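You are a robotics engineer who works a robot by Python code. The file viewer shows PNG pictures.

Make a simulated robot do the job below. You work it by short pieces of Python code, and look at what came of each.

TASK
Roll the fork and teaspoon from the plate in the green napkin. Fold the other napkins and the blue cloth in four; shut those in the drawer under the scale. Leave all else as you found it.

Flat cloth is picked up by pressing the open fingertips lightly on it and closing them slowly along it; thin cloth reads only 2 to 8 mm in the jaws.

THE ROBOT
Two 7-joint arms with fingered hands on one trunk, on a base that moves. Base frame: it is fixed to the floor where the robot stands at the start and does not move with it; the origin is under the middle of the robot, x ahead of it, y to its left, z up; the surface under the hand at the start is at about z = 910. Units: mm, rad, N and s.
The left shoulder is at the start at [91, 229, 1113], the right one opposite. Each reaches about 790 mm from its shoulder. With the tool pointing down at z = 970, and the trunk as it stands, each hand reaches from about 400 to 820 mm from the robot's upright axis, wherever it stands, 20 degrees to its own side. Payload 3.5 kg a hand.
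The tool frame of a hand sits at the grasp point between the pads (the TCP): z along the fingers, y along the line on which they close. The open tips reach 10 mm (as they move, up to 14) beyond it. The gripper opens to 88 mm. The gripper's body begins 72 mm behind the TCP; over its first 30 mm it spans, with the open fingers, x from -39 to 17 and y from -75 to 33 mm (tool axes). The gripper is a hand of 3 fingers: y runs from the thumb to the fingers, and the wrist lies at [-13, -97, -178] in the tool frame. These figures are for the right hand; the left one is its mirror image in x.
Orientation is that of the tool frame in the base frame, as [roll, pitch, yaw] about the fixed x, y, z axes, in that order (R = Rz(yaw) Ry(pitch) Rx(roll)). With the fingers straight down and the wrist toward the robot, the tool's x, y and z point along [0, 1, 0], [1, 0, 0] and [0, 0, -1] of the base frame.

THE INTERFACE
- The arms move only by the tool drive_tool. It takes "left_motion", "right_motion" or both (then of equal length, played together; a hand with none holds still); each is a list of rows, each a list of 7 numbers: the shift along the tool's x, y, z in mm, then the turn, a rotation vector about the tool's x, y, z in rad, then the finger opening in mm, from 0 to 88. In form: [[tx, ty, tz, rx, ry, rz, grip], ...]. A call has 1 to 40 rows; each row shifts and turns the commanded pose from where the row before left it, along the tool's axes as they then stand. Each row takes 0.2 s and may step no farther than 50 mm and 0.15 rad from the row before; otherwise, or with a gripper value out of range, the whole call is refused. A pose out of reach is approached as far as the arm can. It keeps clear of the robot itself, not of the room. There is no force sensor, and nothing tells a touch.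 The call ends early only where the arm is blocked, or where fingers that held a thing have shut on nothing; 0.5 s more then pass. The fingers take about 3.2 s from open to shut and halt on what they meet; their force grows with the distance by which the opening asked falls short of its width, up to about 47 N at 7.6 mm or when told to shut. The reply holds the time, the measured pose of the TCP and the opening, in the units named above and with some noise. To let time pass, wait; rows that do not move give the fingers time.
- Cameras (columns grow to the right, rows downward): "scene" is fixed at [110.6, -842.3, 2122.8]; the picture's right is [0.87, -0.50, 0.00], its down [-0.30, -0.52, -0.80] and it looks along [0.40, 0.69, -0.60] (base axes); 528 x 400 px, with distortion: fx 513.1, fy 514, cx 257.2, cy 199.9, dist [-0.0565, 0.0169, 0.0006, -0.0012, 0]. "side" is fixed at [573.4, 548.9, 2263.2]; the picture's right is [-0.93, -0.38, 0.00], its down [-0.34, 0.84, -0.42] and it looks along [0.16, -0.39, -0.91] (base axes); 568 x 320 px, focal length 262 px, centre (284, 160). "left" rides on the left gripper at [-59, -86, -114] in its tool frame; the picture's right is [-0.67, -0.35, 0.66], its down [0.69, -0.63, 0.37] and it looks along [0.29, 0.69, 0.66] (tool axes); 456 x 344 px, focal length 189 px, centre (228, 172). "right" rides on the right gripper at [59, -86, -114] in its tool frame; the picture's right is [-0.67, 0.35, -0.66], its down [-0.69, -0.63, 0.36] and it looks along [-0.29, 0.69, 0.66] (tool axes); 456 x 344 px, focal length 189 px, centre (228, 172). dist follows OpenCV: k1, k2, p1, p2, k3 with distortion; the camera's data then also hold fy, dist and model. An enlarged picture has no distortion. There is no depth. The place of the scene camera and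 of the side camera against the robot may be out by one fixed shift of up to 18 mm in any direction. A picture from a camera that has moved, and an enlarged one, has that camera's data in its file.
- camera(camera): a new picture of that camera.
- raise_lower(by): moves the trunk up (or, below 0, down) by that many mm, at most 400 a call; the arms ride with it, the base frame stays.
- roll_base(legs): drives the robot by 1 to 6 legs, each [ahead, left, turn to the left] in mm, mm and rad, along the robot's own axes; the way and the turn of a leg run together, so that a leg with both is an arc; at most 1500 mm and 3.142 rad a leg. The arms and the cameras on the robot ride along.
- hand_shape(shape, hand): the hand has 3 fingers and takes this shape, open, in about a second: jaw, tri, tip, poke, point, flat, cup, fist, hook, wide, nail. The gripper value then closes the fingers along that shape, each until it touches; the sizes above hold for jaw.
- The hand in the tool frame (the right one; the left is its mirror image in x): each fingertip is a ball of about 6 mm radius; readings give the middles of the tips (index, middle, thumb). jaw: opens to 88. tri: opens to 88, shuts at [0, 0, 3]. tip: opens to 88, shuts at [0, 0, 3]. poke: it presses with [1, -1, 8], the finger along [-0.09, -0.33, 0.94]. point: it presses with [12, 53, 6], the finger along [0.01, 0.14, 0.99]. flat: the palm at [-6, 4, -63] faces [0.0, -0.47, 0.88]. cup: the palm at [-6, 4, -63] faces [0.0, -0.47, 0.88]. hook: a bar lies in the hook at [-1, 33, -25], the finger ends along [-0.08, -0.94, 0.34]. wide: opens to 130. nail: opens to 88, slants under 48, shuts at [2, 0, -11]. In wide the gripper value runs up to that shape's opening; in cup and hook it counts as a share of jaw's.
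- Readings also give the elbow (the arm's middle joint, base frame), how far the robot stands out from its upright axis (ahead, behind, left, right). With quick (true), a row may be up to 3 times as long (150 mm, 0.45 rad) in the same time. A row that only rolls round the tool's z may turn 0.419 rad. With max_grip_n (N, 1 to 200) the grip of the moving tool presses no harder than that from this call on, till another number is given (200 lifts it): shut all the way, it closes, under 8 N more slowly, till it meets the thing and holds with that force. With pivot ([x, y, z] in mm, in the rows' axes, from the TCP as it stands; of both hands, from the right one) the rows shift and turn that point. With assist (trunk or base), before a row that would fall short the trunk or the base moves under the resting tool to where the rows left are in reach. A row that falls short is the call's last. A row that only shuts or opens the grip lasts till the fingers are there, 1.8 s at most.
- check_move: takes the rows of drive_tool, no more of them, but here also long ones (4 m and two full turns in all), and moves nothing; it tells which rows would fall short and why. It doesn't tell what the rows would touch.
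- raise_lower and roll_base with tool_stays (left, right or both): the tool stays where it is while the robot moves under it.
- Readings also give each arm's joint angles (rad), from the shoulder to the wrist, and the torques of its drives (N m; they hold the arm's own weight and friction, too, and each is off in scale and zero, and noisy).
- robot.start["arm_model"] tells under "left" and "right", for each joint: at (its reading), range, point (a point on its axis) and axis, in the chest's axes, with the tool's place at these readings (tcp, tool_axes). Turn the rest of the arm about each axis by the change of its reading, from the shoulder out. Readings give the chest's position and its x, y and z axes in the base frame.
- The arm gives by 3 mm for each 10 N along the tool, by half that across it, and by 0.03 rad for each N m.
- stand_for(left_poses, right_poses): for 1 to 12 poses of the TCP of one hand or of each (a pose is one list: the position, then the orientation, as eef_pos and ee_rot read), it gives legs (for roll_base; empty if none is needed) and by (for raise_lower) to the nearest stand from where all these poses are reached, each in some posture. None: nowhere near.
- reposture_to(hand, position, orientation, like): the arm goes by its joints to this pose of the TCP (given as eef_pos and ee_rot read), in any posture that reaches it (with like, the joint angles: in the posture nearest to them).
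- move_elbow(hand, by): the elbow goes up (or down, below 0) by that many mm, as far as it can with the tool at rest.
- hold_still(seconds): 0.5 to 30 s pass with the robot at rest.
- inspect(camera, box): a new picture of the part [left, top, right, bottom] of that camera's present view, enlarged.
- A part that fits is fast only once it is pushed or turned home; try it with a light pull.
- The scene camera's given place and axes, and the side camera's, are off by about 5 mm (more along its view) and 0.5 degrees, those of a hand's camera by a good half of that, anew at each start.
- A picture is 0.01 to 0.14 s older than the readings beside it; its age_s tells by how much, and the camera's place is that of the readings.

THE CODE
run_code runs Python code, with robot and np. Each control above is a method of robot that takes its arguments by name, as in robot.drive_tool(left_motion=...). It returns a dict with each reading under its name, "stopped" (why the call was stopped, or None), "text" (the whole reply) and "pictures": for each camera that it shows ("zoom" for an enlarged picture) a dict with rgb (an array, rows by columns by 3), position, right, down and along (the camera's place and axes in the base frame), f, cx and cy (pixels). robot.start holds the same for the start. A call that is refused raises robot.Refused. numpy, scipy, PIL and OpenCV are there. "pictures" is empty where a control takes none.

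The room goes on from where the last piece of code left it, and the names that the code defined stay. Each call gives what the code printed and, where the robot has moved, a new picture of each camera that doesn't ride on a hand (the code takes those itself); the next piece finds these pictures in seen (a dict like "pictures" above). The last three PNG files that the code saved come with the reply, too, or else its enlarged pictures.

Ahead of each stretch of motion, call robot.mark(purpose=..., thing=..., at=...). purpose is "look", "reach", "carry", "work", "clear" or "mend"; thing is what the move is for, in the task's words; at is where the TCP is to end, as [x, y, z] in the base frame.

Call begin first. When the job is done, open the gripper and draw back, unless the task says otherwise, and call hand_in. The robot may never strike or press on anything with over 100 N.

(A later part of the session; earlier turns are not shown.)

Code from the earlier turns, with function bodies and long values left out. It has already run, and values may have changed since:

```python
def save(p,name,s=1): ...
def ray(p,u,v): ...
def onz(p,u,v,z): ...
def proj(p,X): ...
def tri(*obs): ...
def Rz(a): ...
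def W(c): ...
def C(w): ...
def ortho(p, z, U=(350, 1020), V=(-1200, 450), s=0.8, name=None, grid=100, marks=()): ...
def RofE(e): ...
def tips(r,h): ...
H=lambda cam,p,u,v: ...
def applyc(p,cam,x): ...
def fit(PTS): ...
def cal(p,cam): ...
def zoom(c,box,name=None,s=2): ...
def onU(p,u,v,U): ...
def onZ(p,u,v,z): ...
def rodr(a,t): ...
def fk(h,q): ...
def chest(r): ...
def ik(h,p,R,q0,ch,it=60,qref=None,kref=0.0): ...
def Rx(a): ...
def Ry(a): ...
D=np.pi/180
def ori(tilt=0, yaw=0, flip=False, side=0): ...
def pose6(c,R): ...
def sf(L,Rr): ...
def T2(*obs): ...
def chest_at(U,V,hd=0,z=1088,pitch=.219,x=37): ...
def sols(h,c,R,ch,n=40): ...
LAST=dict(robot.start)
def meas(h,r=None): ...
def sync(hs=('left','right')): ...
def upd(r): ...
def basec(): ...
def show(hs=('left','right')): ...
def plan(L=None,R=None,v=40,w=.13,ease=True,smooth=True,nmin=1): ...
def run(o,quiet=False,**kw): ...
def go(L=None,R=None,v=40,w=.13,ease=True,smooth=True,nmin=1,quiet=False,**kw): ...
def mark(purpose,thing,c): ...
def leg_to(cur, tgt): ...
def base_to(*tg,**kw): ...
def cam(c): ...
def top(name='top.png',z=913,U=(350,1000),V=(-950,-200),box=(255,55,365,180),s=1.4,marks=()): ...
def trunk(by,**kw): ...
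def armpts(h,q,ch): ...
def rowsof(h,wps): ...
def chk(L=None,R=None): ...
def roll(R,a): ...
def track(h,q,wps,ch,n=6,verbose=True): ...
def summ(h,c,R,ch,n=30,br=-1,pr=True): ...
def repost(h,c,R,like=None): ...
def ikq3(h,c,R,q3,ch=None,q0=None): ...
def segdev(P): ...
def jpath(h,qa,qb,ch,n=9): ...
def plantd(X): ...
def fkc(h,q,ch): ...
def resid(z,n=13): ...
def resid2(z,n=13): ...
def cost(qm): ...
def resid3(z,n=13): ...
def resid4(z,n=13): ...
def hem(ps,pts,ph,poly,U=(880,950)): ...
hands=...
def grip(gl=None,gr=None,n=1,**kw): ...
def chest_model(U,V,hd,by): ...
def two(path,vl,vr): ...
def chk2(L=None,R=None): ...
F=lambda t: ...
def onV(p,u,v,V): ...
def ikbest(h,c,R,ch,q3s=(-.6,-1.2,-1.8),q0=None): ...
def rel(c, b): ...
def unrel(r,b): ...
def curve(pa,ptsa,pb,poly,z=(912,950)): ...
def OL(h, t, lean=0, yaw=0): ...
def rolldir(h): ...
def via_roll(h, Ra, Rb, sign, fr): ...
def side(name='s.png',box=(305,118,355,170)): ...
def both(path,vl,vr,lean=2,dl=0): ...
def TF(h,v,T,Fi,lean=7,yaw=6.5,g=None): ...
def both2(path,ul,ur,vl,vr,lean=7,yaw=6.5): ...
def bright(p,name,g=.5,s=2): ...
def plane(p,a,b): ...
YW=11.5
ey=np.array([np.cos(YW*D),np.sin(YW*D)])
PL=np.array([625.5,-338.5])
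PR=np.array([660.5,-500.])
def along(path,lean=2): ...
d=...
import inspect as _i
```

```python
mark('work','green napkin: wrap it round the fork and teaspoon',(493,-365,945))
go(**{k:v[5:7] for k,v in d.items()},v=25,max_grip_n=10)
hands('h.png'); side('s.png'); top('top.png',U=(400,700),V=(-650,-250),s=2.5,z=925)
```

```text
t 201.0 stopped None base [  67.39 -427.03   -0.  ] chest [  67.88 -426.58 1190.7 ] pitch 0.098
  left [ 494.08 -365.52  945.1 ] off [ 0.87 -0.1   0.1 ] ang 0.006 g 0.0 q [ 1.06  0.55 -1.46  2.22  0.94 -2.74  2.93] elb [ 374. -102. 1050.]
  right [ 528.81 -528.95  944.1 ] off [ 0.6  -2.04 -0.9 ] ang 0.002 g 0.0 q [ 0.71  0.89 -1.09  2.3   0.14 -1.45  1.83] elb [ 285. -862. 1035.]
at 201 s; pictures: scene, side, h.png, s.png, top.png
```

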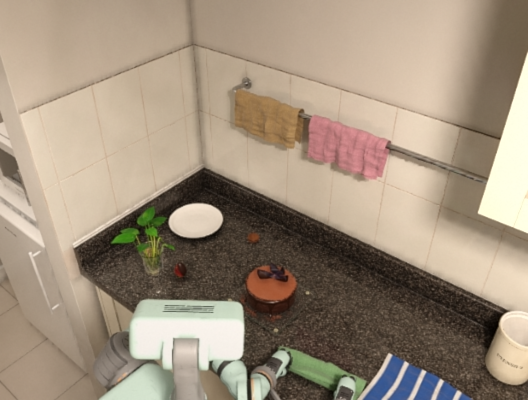

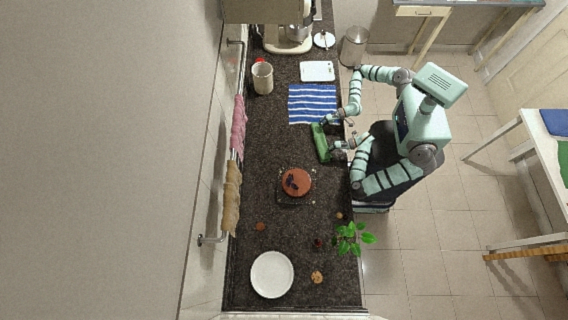

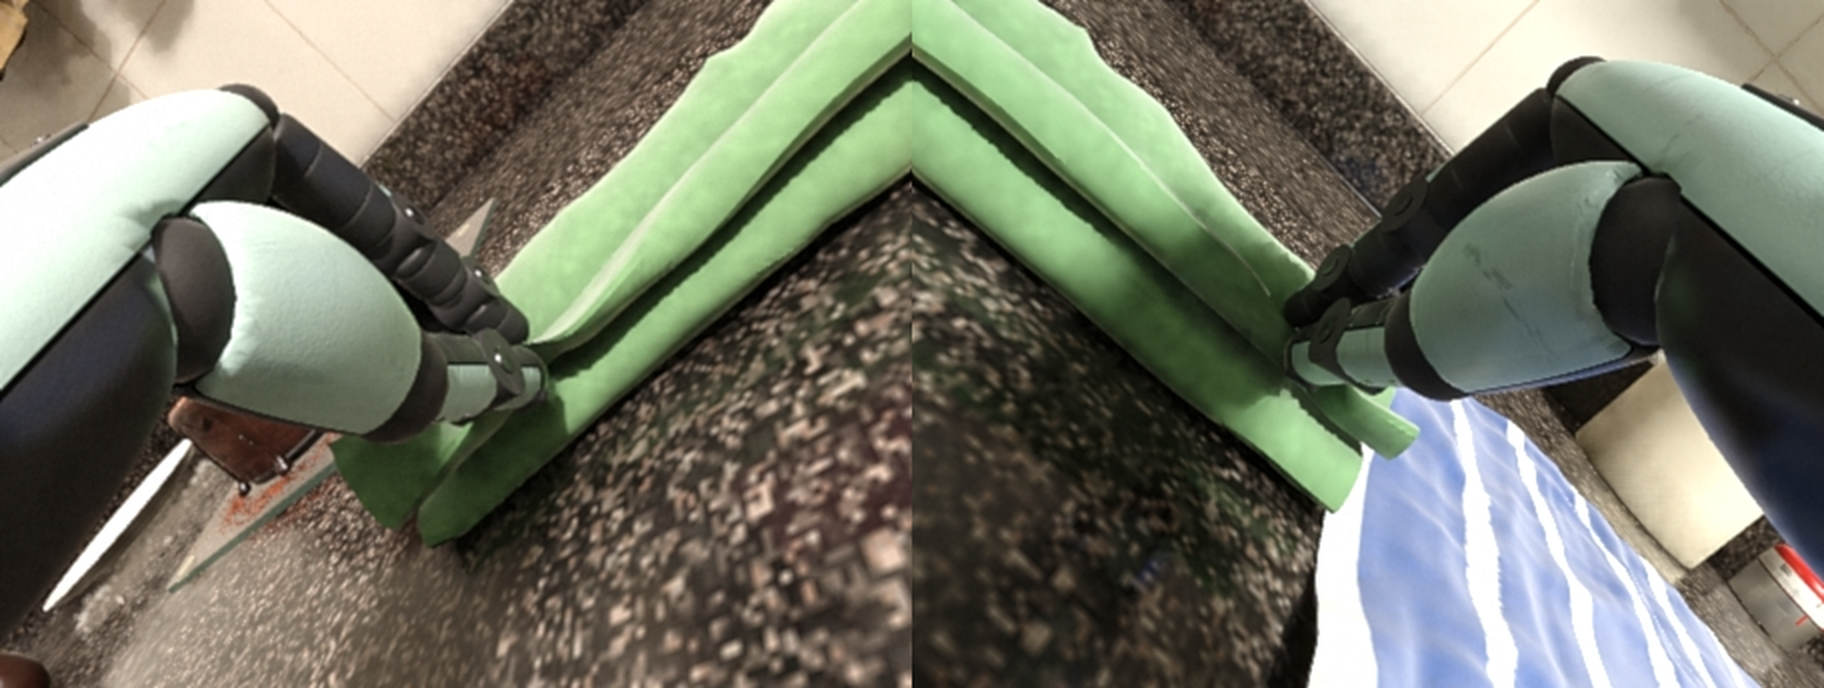

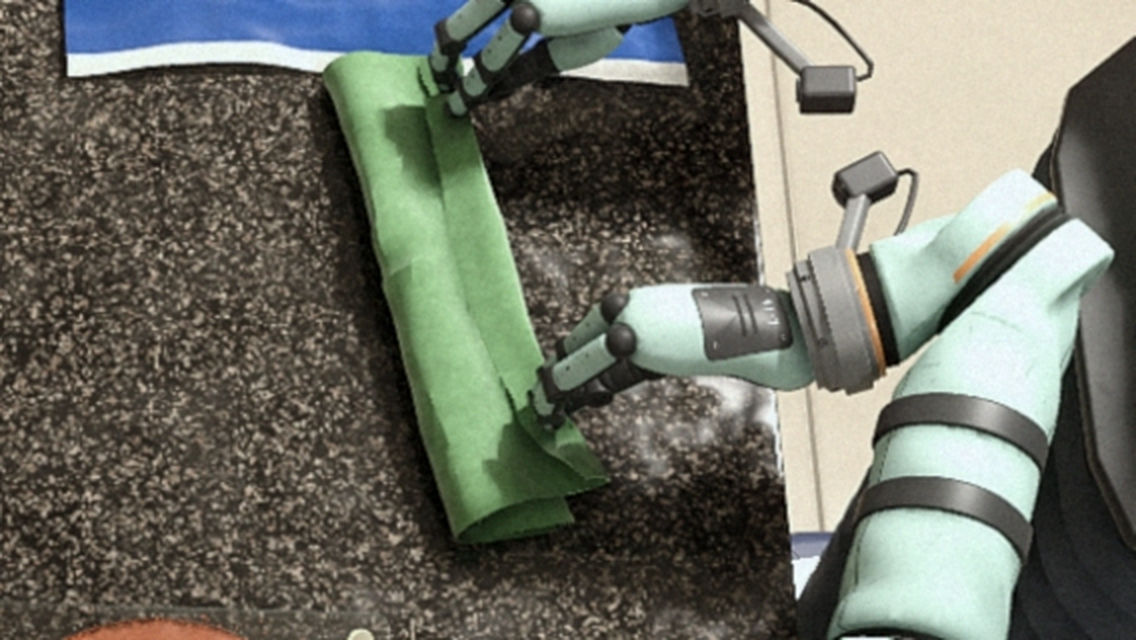

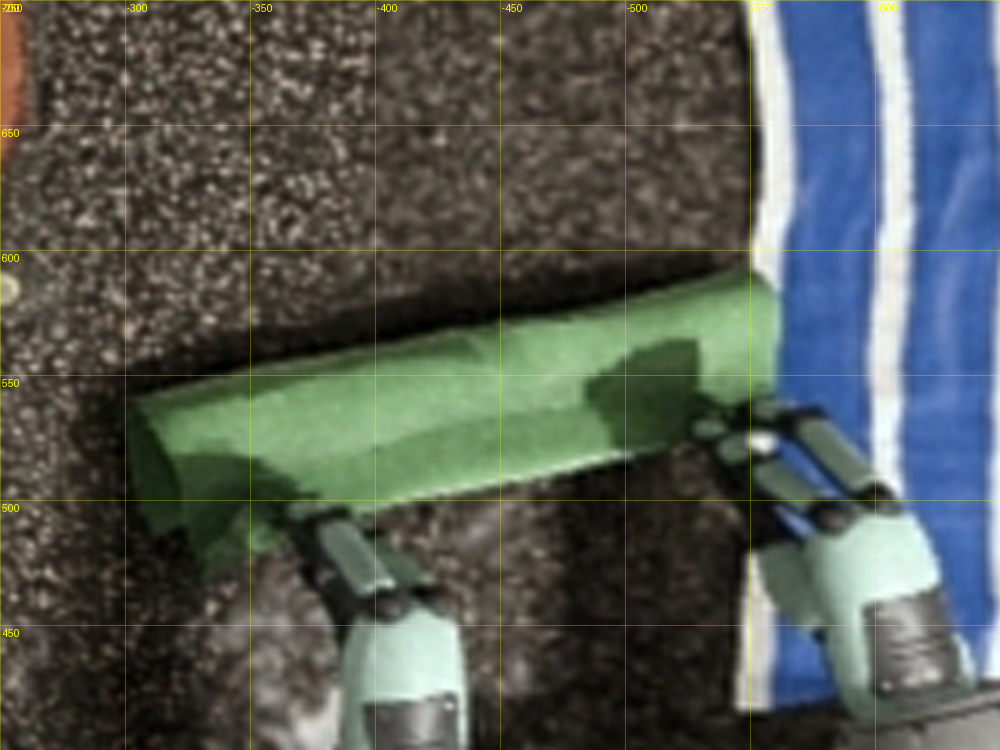

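```python
pl=cam('left'); pr=cam('right')
save(pl,'l.png',2.5); save(pr,'r.png',2.5)
ps=zoom('scene',(265,335,375,400),'sc.png')
print(C(tips(LAST,'left')),C(tips(LAST,'right')))
print(C(pl['position']),C(pr['position']))
```

```text
[[ 500.72 -367.37  944.85]
 [ 495.36 -355.97  943.41]
 [ 490.16 -365.66  939.46]] [[ 531.51 -522.57  942.69]
 [ 534.83 -537.49  942.09]
 [ 527.48 -530.82  938.47]]
[ 370.47 -444.56  990.99] [ 386.7  -506.03  988.48]
at 201 s; pictures: l.png, r.png, sc.png
```

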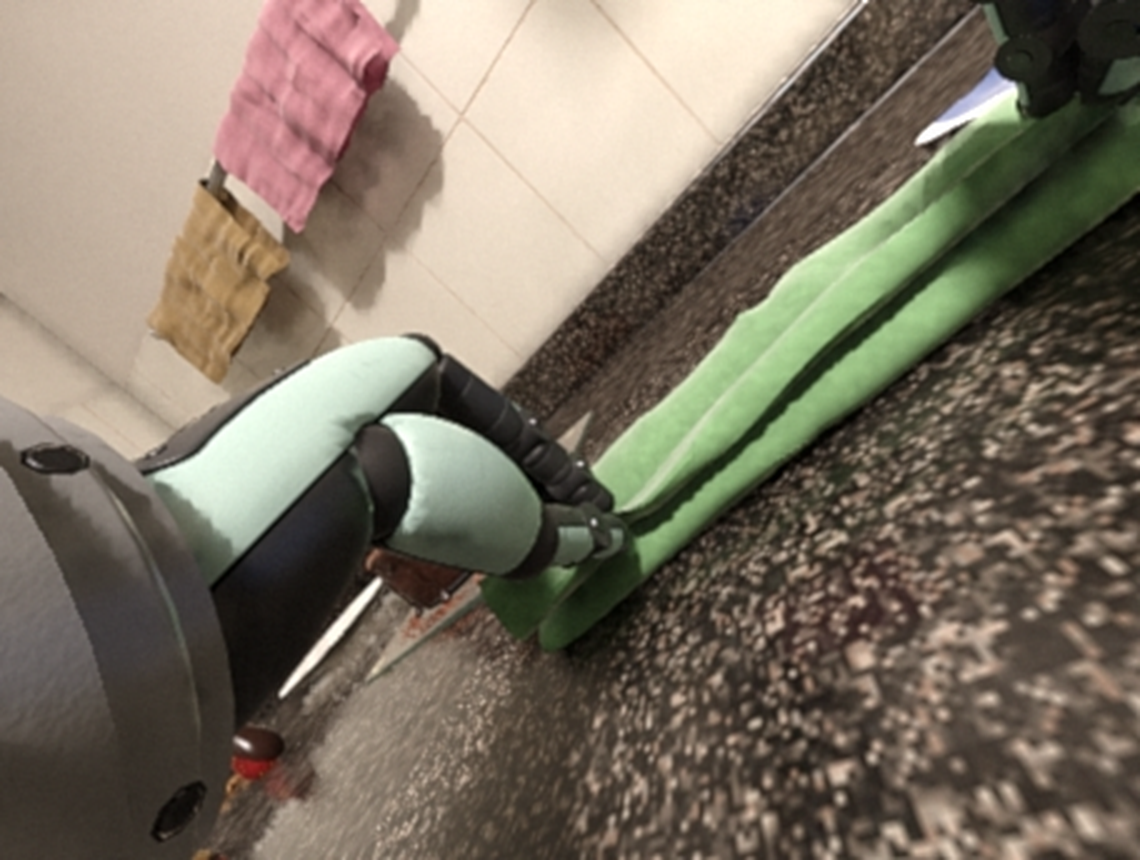

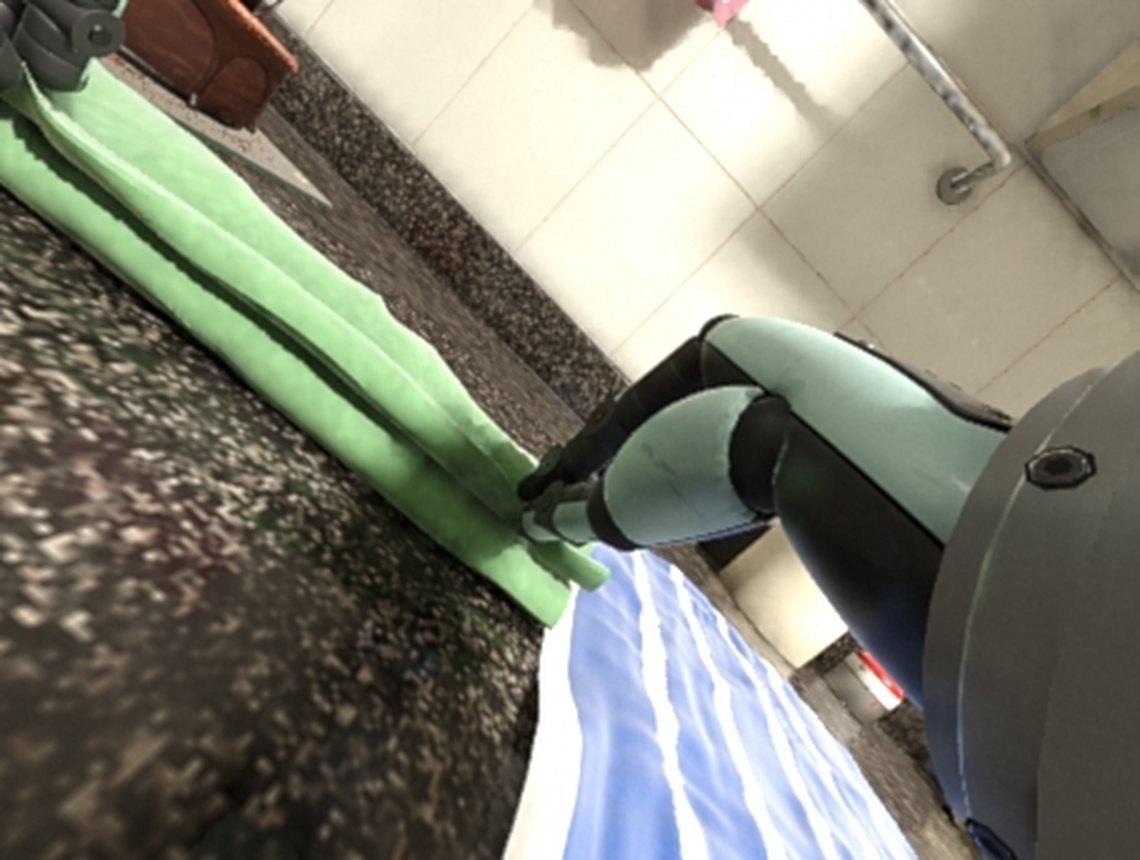

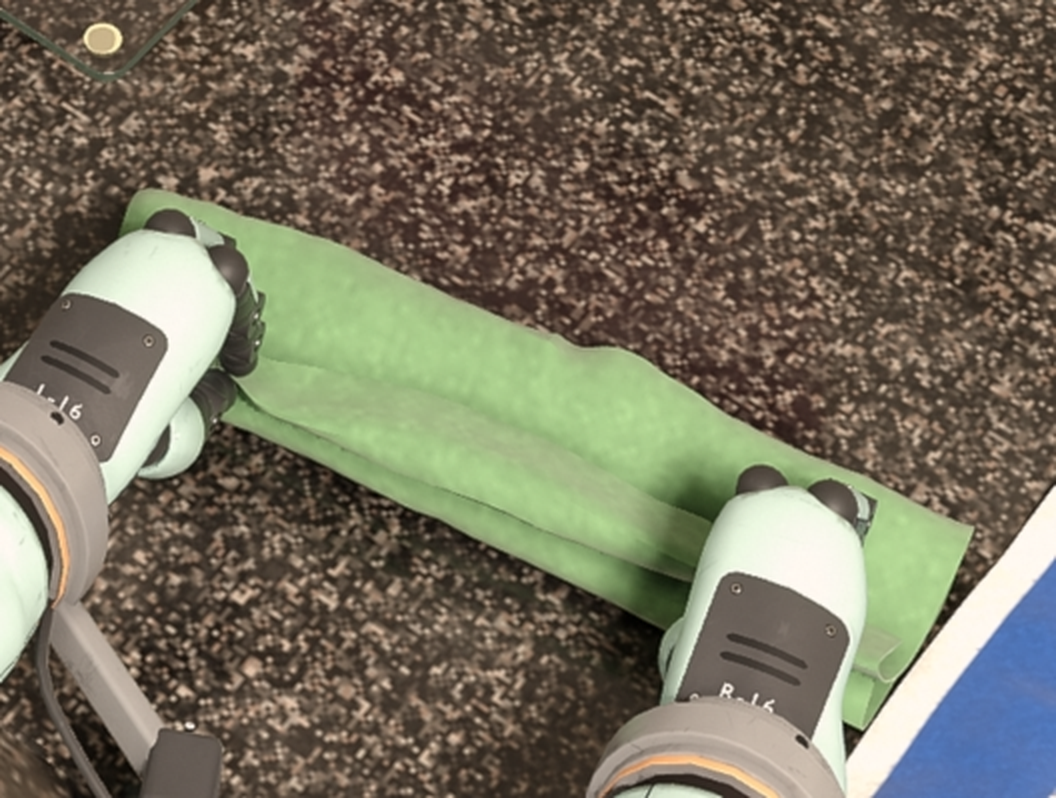

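```python
def sv(X): 
    X=np.array(X); ex=np.array([-ey[1],ey[0]]); return np.round([ (X[:2]-PL)@ey,(X[:2]-PL)@ex,X[2]],1)
for u,v in [(555,650),(800,455),(1050,270)]:
    X=onZ(pl,u/2.5,v/2.5,914); print('L',X.round(),sv(X))
for u,v in [(550,627),(380,490),(150,300)]:
    X=onZ(pr,u/2.5,v/2.5,914); print('R',X.round(),sv(X))
for u,v in [(150,190),(600,350),(972,528)]:
    X=onZ(ps,u/2,v/2,938); print('far',X.round(),sv(X))
for u,v in [(230,420),(450,530),(865,728)]:
    X=onZ(ps,u/2,v/2,917); print('near',X.round(),sv(X))
print(sv(C(meas('left')[0])),sv(C(meas('right')[0])))
print(T2((pl,740/2.5,315/2.5),(pr,380/2.5,297/2.5)), T2((pl,790/2.5,268/2.5),(pr,435/2.5,348/2.5)))
```

```text
L [ 487. -315.  914.] [-130.7   50.4  914. ]
L [ 508. -422.  914.] [-132.3  -58.5  914. ]
L [ 516. -495.  914.] [-138.6 -131.5  914. ]
R [ 532. -559.  914.] [-135.6 -197.7  914. ]
R [ 519. -489.  914.] [-134.2 -126.   914. ]
R [ 507. -413.  914.] [-130.8  -49.5  914. ]
far [ 533. -312.  938.] [-85.1  44.8 938. ]
far [ 570. -444.  938.] [-75.8 -92.5 938. ]
far [ 585. -555.  938.] [ -82.4 -204.2  938. ]
near [ 497. -368.  917.] [-131.6   -3.2  917. ]
near [ 507. -437.  917.] [-135.6  -72.8  917. ]
near [ 527. -558.  917.] [-139.9 -195.5  917. ]
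[-134.2   -0.3  945.1] [-132.7 -167.4  944.1]
(array([ 563.09, -433.27,  945.39]), [0.6, 0.6]) (array([ 577.09, -457.06,  943.25]), [0.6, 0.6])
at 201 s; pictures: none, as the robot has not moved
```

```python
mark('work','green napkin: wrap it round the fork and teaspoon',(*(PL-149*ey),926))
dd=along([(-145,938,36),(-149,926,36)])
if chk2(**dd): go(**dd,v=8)
pl,pr=hands('h.png'); side('s.png'); ps=zoom('scene',(265,335,375,400),'sc.png')
```

```text
t 202.4 stopped None base [  67.48 -427.07   -0.  ] chest [  67.44 -426.62 1190.6 ] pitch 0.097
  left [ 479.47 -368.67  926.7 ] off [-0.02 -0.47  0.7 ] ang 0.003 g 0.0 q [ 0.94  0.51 -1.45  2.2   0.74 -2.71  2.82] elb [ 351. -104. 1015.]
  right [ 514.61 -532.16  925.5 ] off [ 0.12 -2.45 -0.5 ] ang 0.004 g 0.0 q [ 0.65  0.89 -1.13  2.3   0.02 -1.43  1.87] elb [ 270. -866. 1025.]
at 202 s; pictures: scene, side, h.png, s.png, sc.png
```

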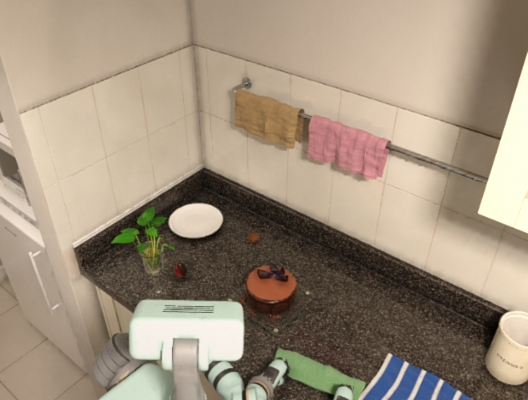

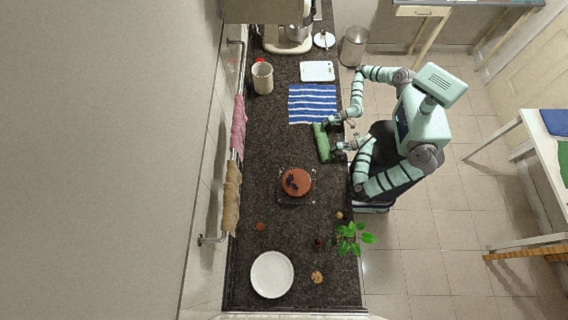

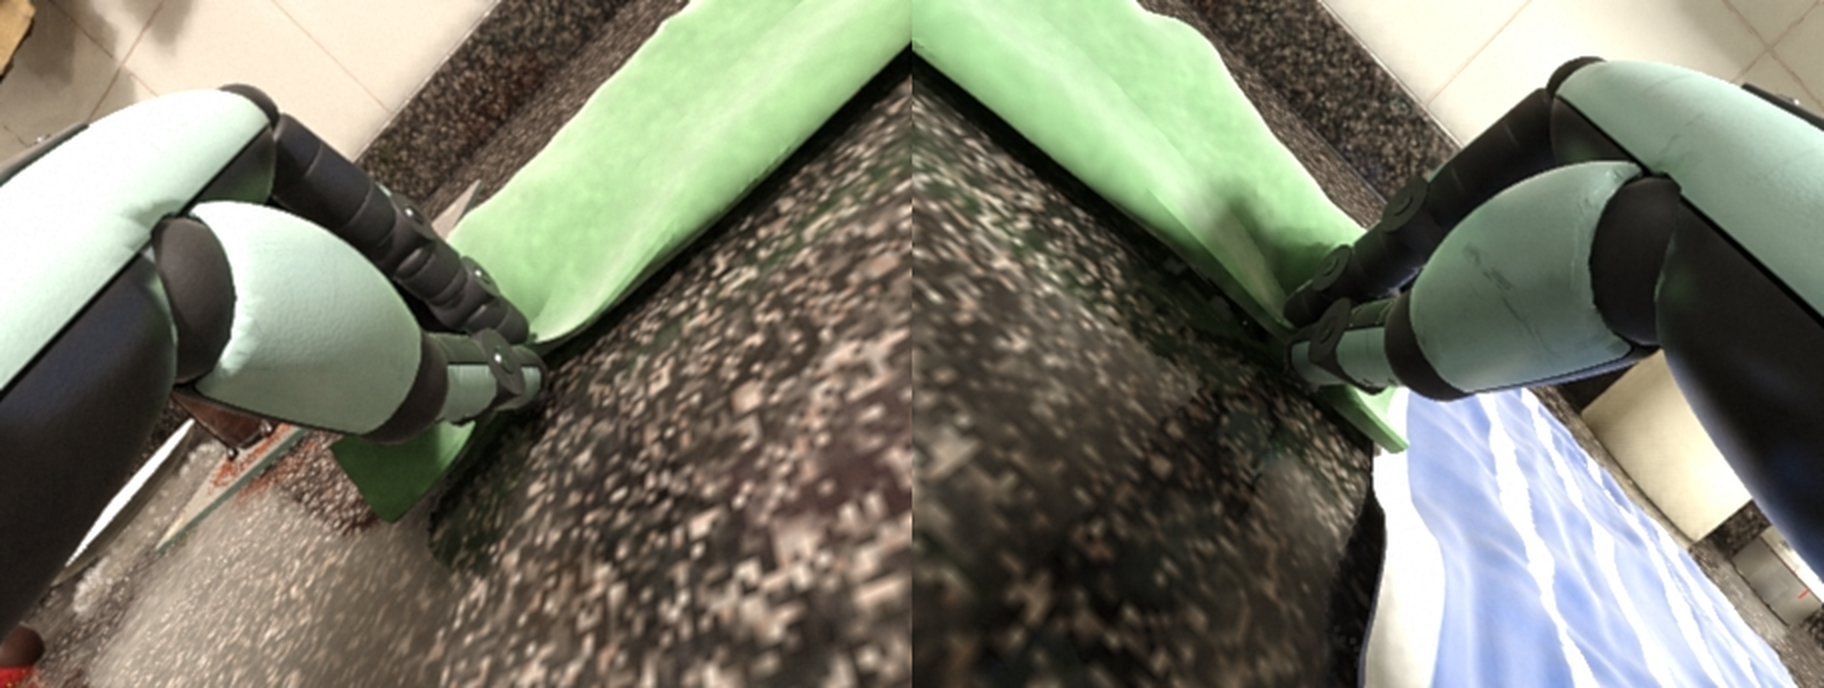

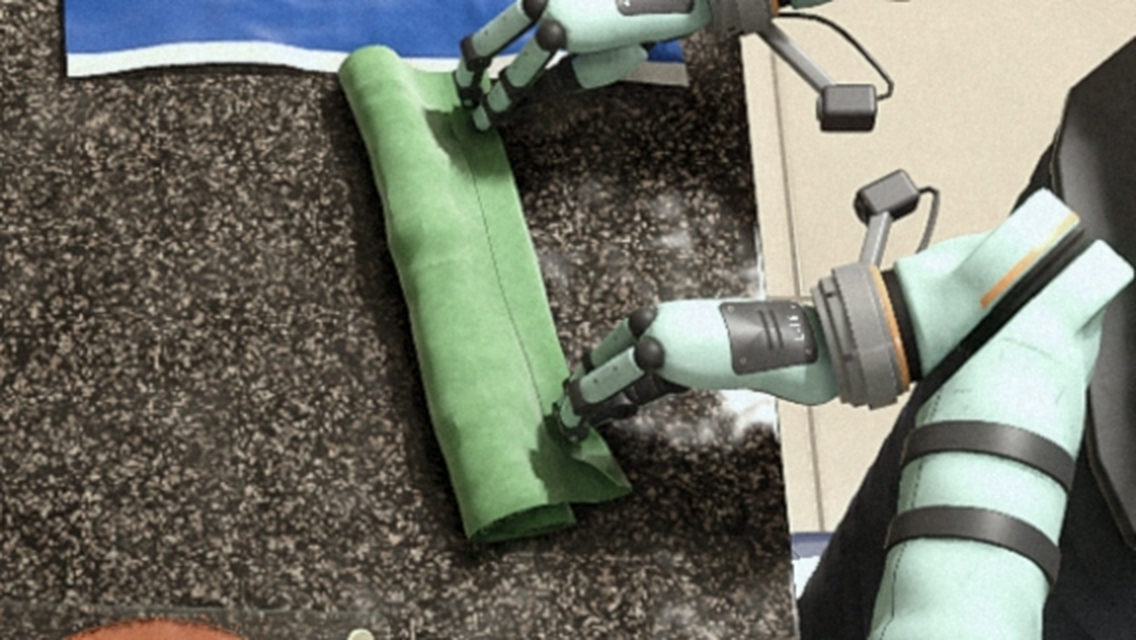

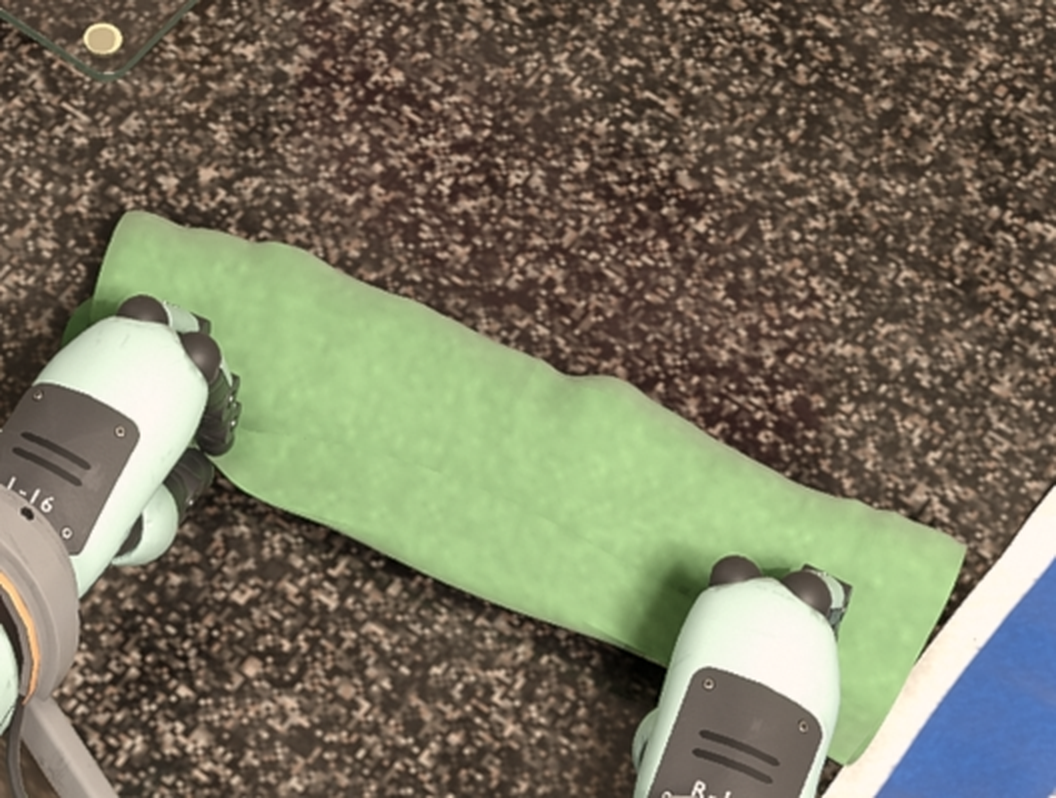

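```python
mark('clear','green napkin',(*(PL-172*ey),938))
dd=along([(-152,929.5,35,18)])
go(**dd,v=2,nmin=4,ease=False)
pl,pr=hands('h0.png')
dd=along([(-172,938,30,18)])
go(**dd,v=8)
pl,pr=hands('h.png'); side('s.png'); ps=zoom('scene',(265,335,375,400),'sc.png')
```

```text
t 203.6 stopped None base [  67.39 -427.03   -0.  ] chest [  67.53 -426.66 1190.5 ] pitch 0.097
  left [ 477.17 -369.07  929.9 ] off [ 0.62 -0.27  0.4 ] ang 0.006 g 18.3 q [ 0.87  0.5  -1.37  2.22  0.65 -2.65  2.68] elb [ 337. -103.  999.]
  right [ 511.83 -532.7   929.2 ] off [ 0.28 -2.39 -0.3 ] ang 0.005 g 20.6 q [ 0.66  0.9  -1.12  2.32  0.06 -1.46  1.85] elb [ 271. -867. 1027.]
t 204.6 stopped None base [  67.39 -427.03   -0.  ] chest [  67.37 -426.81 1190.4 ] pitch 0.097
  left [ 457.59 -372.88  938.7 ] off [ 0.64 -0.09  0.7 ] ang 0.003 g 18.6 q [ 0.73  0.43 -1.23  2.28  0.62 -2.67  2.51] elb [ 308. -113.  967.]
  right [ 492.54 -537.15  937.4 ] off [ 0.58 -2.86 -0.6 ] ang 0.004 g 20.6 q [ 0.66  0.92 -1.08  2.4   0.24 -1.55  1.82] elb [ 272. -871. 1032.]
at 205 s; pictures: scene, side, h.png, s.png, sc.png
```

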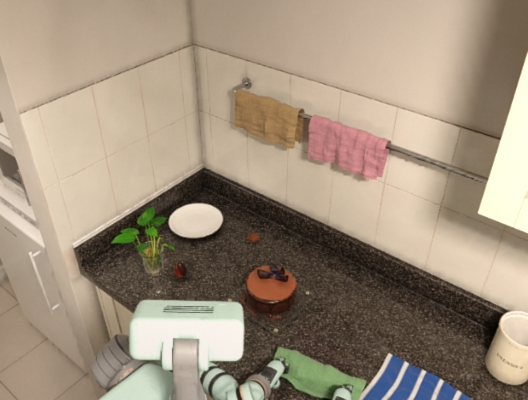

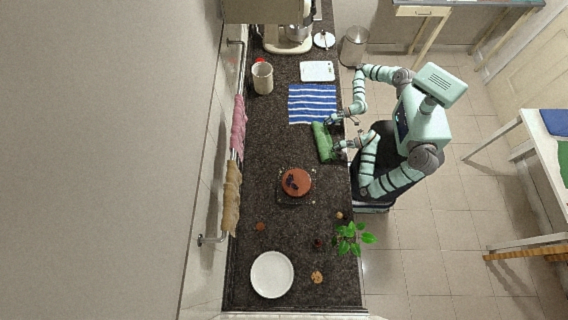

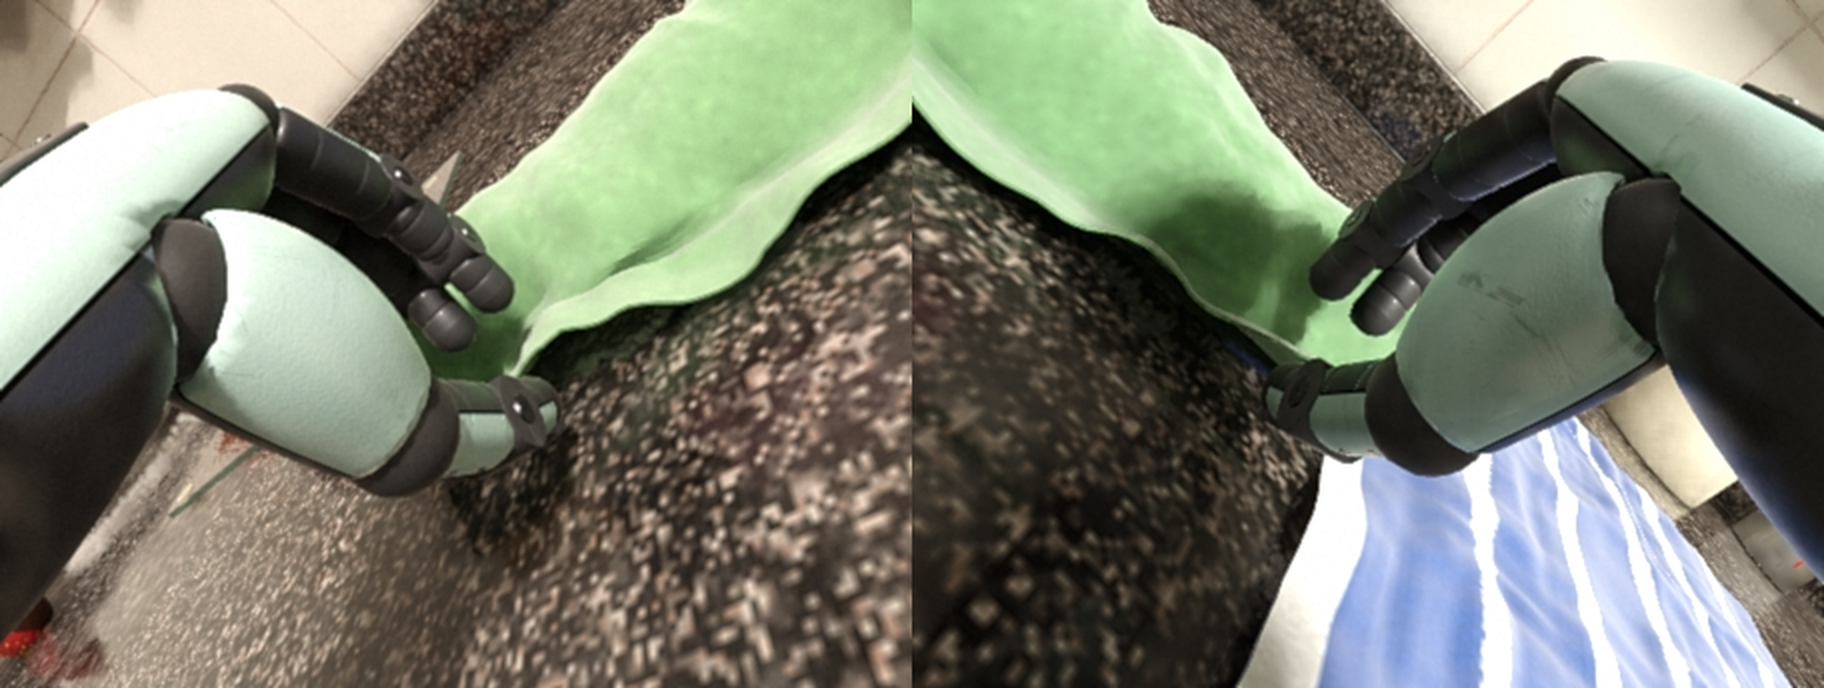

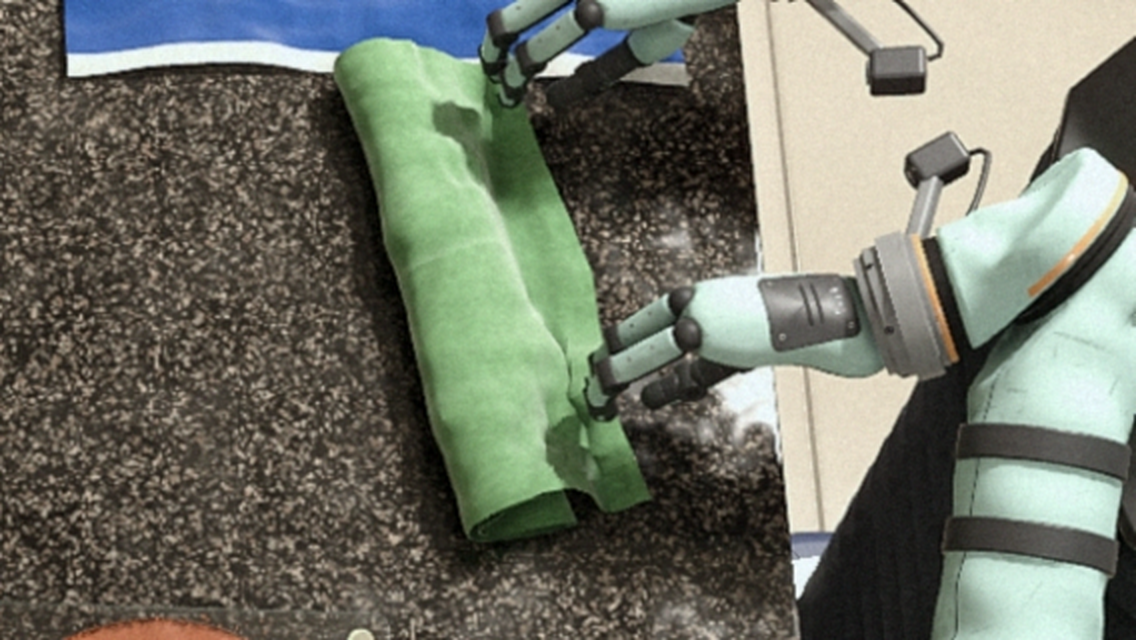

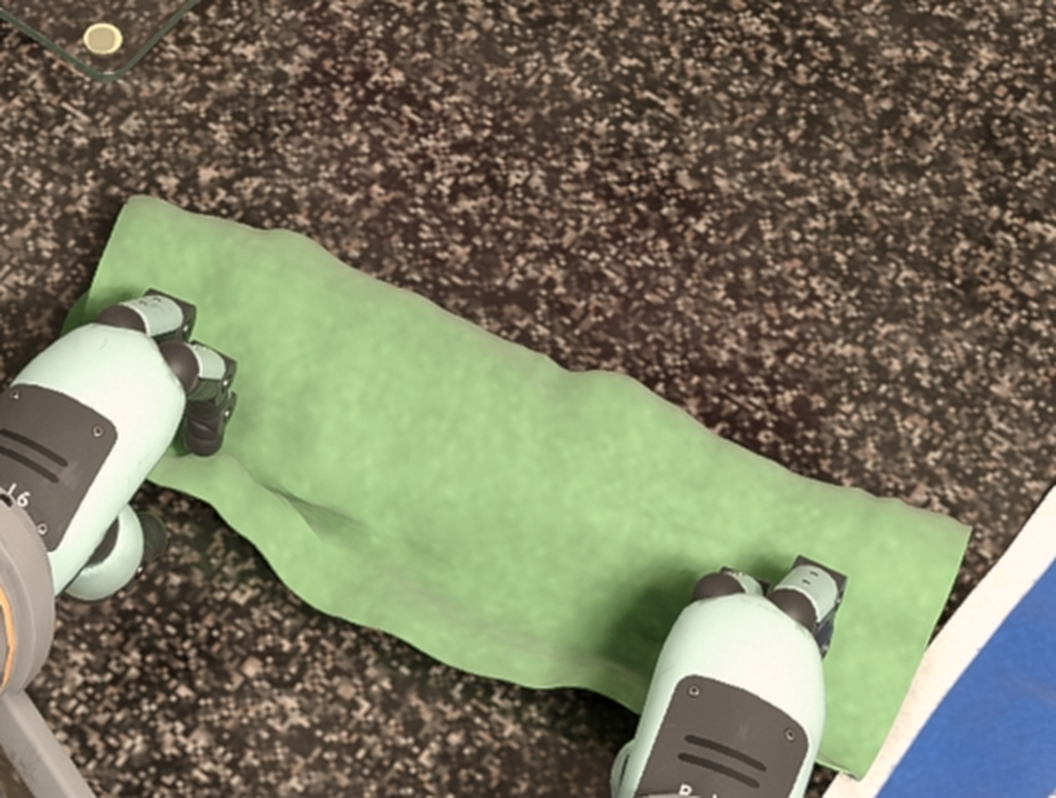

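```python
pl=cam('left'); pr=cam('right')
save(pl,'l.png',2.5); save(pr,'r.png',2.5)
pd=zoom('side',(316,148,336,166)); bright(pd,'s2.png',.7)
psd=side('s0.png')
```

```text
at 205 s; pictures: r.png, s2.png, s0.png
```

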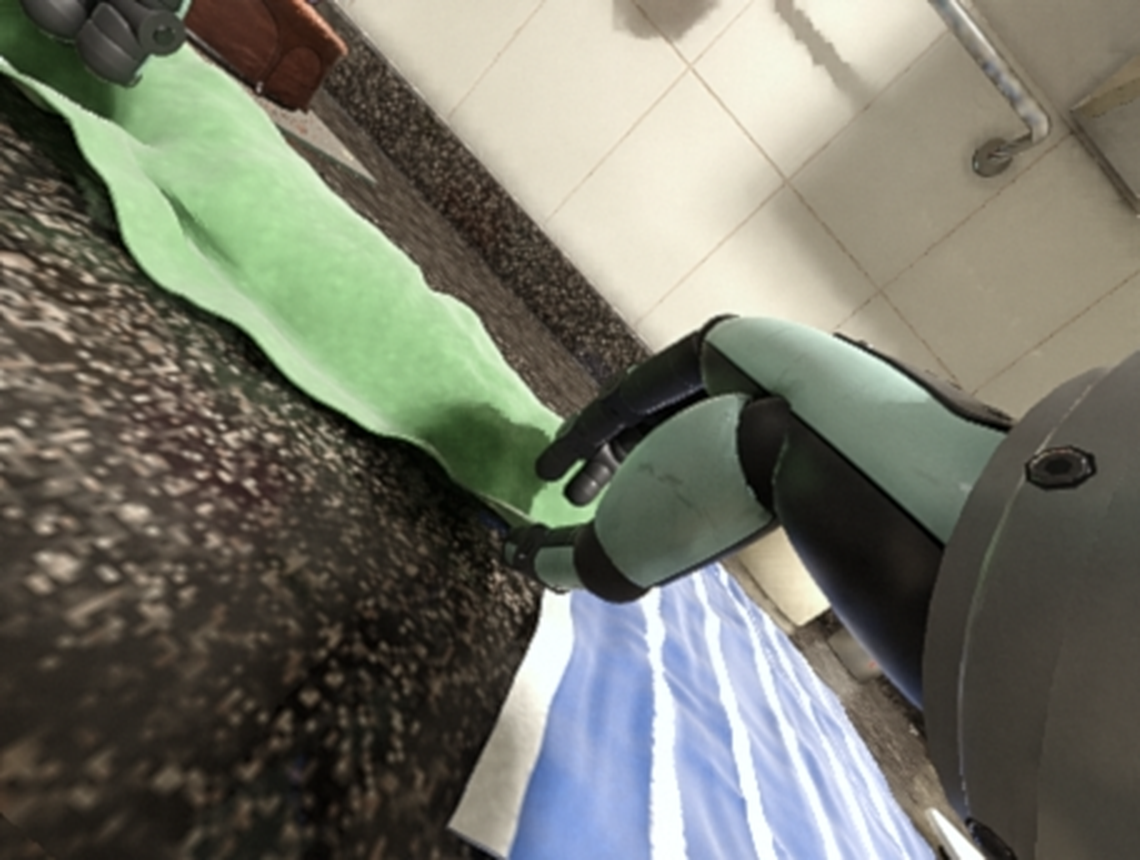

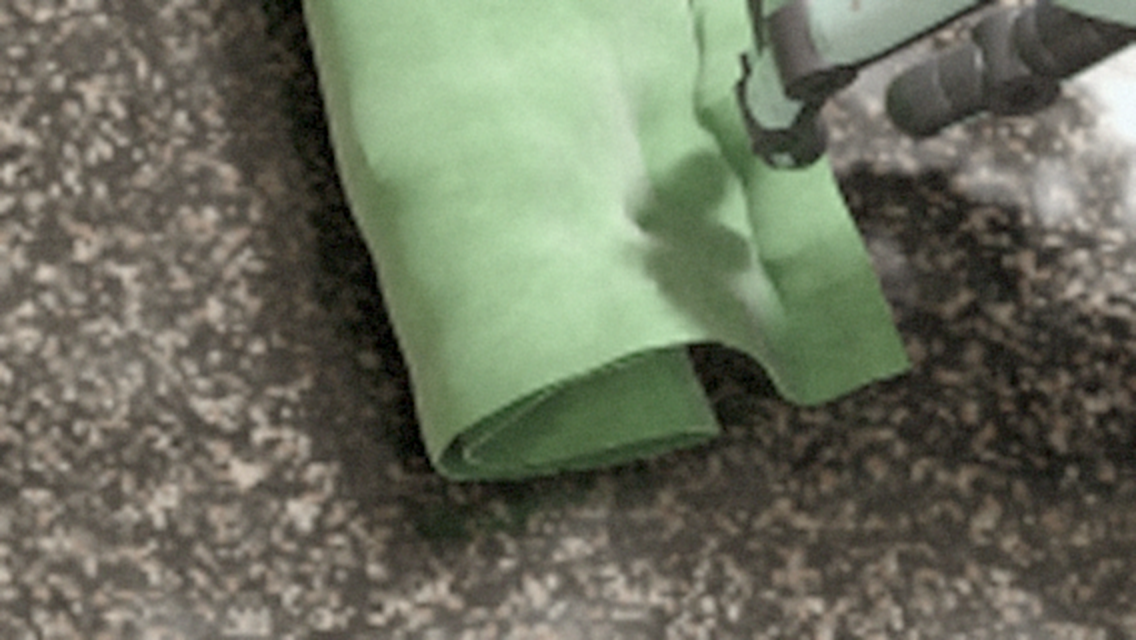

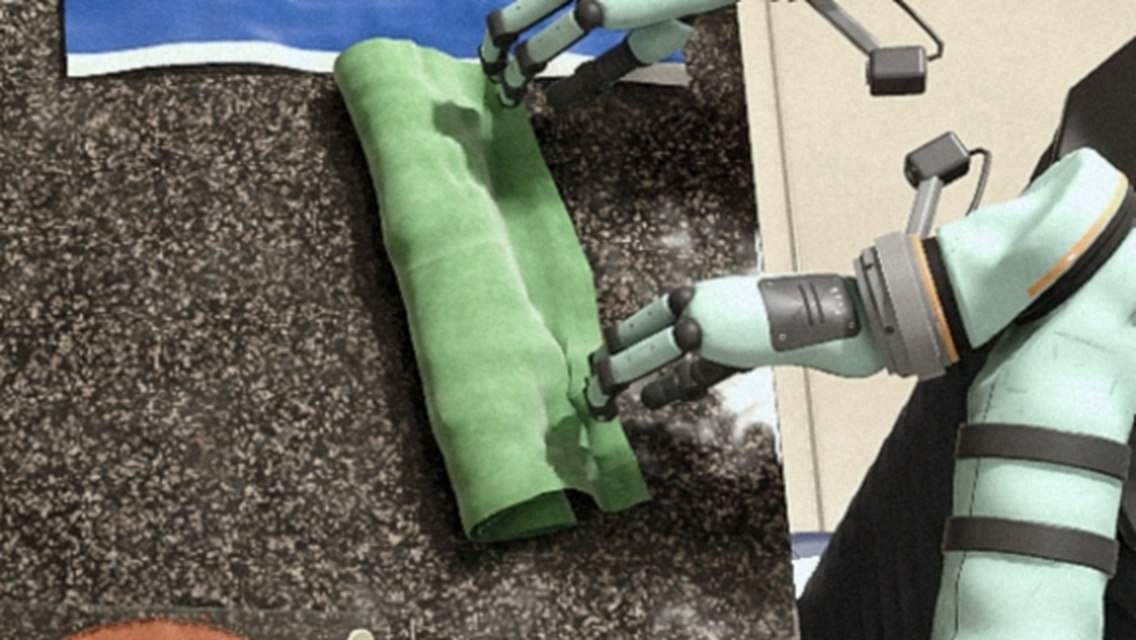

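View /l.png

```text
The path /l.png does not exist. Please provide a valid path.
```

```python
for u,v in [(466,530),(440,450),(420,365),(385,240),(368,160),(335,70)]:
    X=onZ(psd,u/2,v/2,925); print('far',X.round(),sv(X))
for u,v in [(650,497),(615,415),(595,290),(570,215),(530,115)]:
    X=onZ(psd,u/2,v/2,918); print('hem',X.round(),sv(X))
for u,v in [(575,490),(545,430),(548,335),(510,260),(490,195),(455,140),(420,70)]:
    X=onZ(psd,u/2,v/2,932); print('shoulder',X.round(),sv(X))
ex=np.array([-ey[1],ey[0]])
def pair(c,z,t,yaw,half=68,lean=6,g=None,dz=(0,0)):
    a=yaw*D; e=np.array([-np.sin(a),np.cos(a)]); c=np.array(c,float)
    gl,gr=(g if isinstance(g,tuple) else (g,g))
    return ((*(c+half*e),z+dz[0]),OL('left',t,lean,yaw),gl),((*(c-half*e),z+dz[1]),OL('right',t,lean,yaw),gr)
def pairs(*ps): return dict(L=[p[0] for p in ps],R=[p[1] for p in ps])
cs=lambda s:PL+s*ey-77*ex
app=[pair(cs(-160),962,18,YW,half=76,lean=4,g=64),pair(cs(-112),960,0,YW,g=64),pair(cs(-111),927,-2,YW,g=64)]
rest=[pair(cs(-111),968,0,YW),pair((820,-445),968,30,0),pair((780,-445),932,40,0),pair((795,-445),927,5,0)]
print(chk2(**pairs(*app,*rest)))
```

```text
far [ 535. -306.  925.] [-82.1  49.5 925. ]
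far [ 545. -347.  925.] [-80.2   8.  925. ]
far [ 553. -391.  925.] [-81.7 -36.5 925. ]
far [ 567. -457.  925.] [ -81.2 -104.4  925. ]
far [ 573. -501.  925.] [ -83.5 -148.8  925. ]
far [ 588. -552.  925.] [ -79.5 -201.2  925. ]
hem [ 449. -327.  918.] [-170.7   46.1  918. ]
hem [ 462. -369.  918.] [-166.     2.4  918. ]
hem [ 468. -435.  918.] [-174.   -63.3  918. ]
hem [ 477. -476.  918.] [-172.9 -105.   918. ]
hem [ 493. -532.  918.] [-168.2 -162.7  918. ]
shoulder [ 486. -324.  932.] [-133.9   42.2  932. ]
shoulder [ 498. -354.  932.] [-128.3   10.2  932. ]
shoulder [ 494. -403.  932.] [-142.1  -37.3  932. ]
shoulder [ 509. -443.  932.] [-134.8  -79.2  932. ]
shoulder [ 517. -478.  932.] [-134.2 -115.2  932. ]
shoulder [ 532. -508.  932.] [-125.3 -147.8  932. ]
shoulder [ 547. -548.  932.] [-118.2 -189.3  932. ]
True
at 205 s; pictures: scene, side
```

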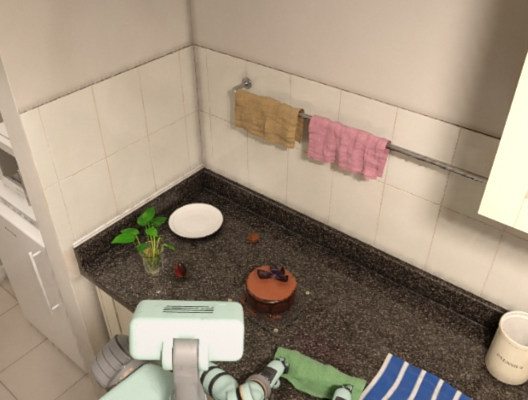

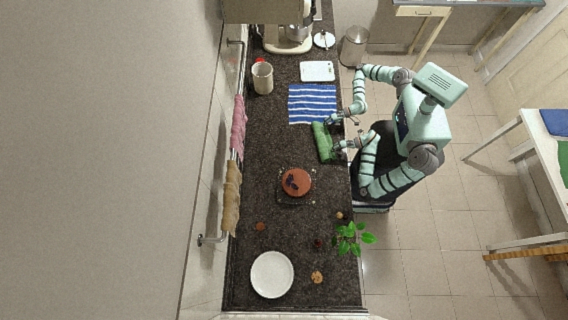

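```python
app=[pair(cs(-158),964,18,YW,half=76,lean=4,g=68),pair(cs(-112),960,0,YW,g=68),pair(cs(-110),927,-1,YW,g=68)]
mark('reach','green napkin roll',app[-1][0][0])
go(**pairs(*app),v=11,max_grip_n=8)
pl,pr=hands('h.png'); side('s.png'); ps=zoom('scene',(265,335,375,400),'sc.png')
print([sv(x) for x in C(tips(LAST,'left'))],[sv(x) for x in C(tips(LAST,'right'))])
```

```text
t 207.5 stopped None base [  67.48 -427.07   -0.  ] chest [  68.14 -426.47 1190.7 ] pitch 0.098
  left [ 520.47 -369.37  927.6 ] off [ 0.96 -0.12  0.6 ] ang 0.002 g 68.4 q [ 0.74  0.37 -0.7   2.05  1.09 -2.38  2.1 ] elb [ 319. -124.  973.]
  right [ 546.92 -505.07  926.4 ] off [ 0.3  -2.55 -0.6 ] ang 0.003 g 66.4 q [ 0.97  0.77 -0.94  2.    1.14 -1.62  1.61] elb [ 349. -817. 1068.]
[array([-69.1, -15. , 923.5]), array([-68.8,  -0.4, 922.8]), array([-150.3,   -9.1,  925.8])] [array([ -70.7, -142.7,  923.1]), array([ -69.9, -156.2,  921.7]), array([-151.5, -146.9,  925. ])]
at 207 s; pictures: scene, side, h.png, s.png, sc.png
```

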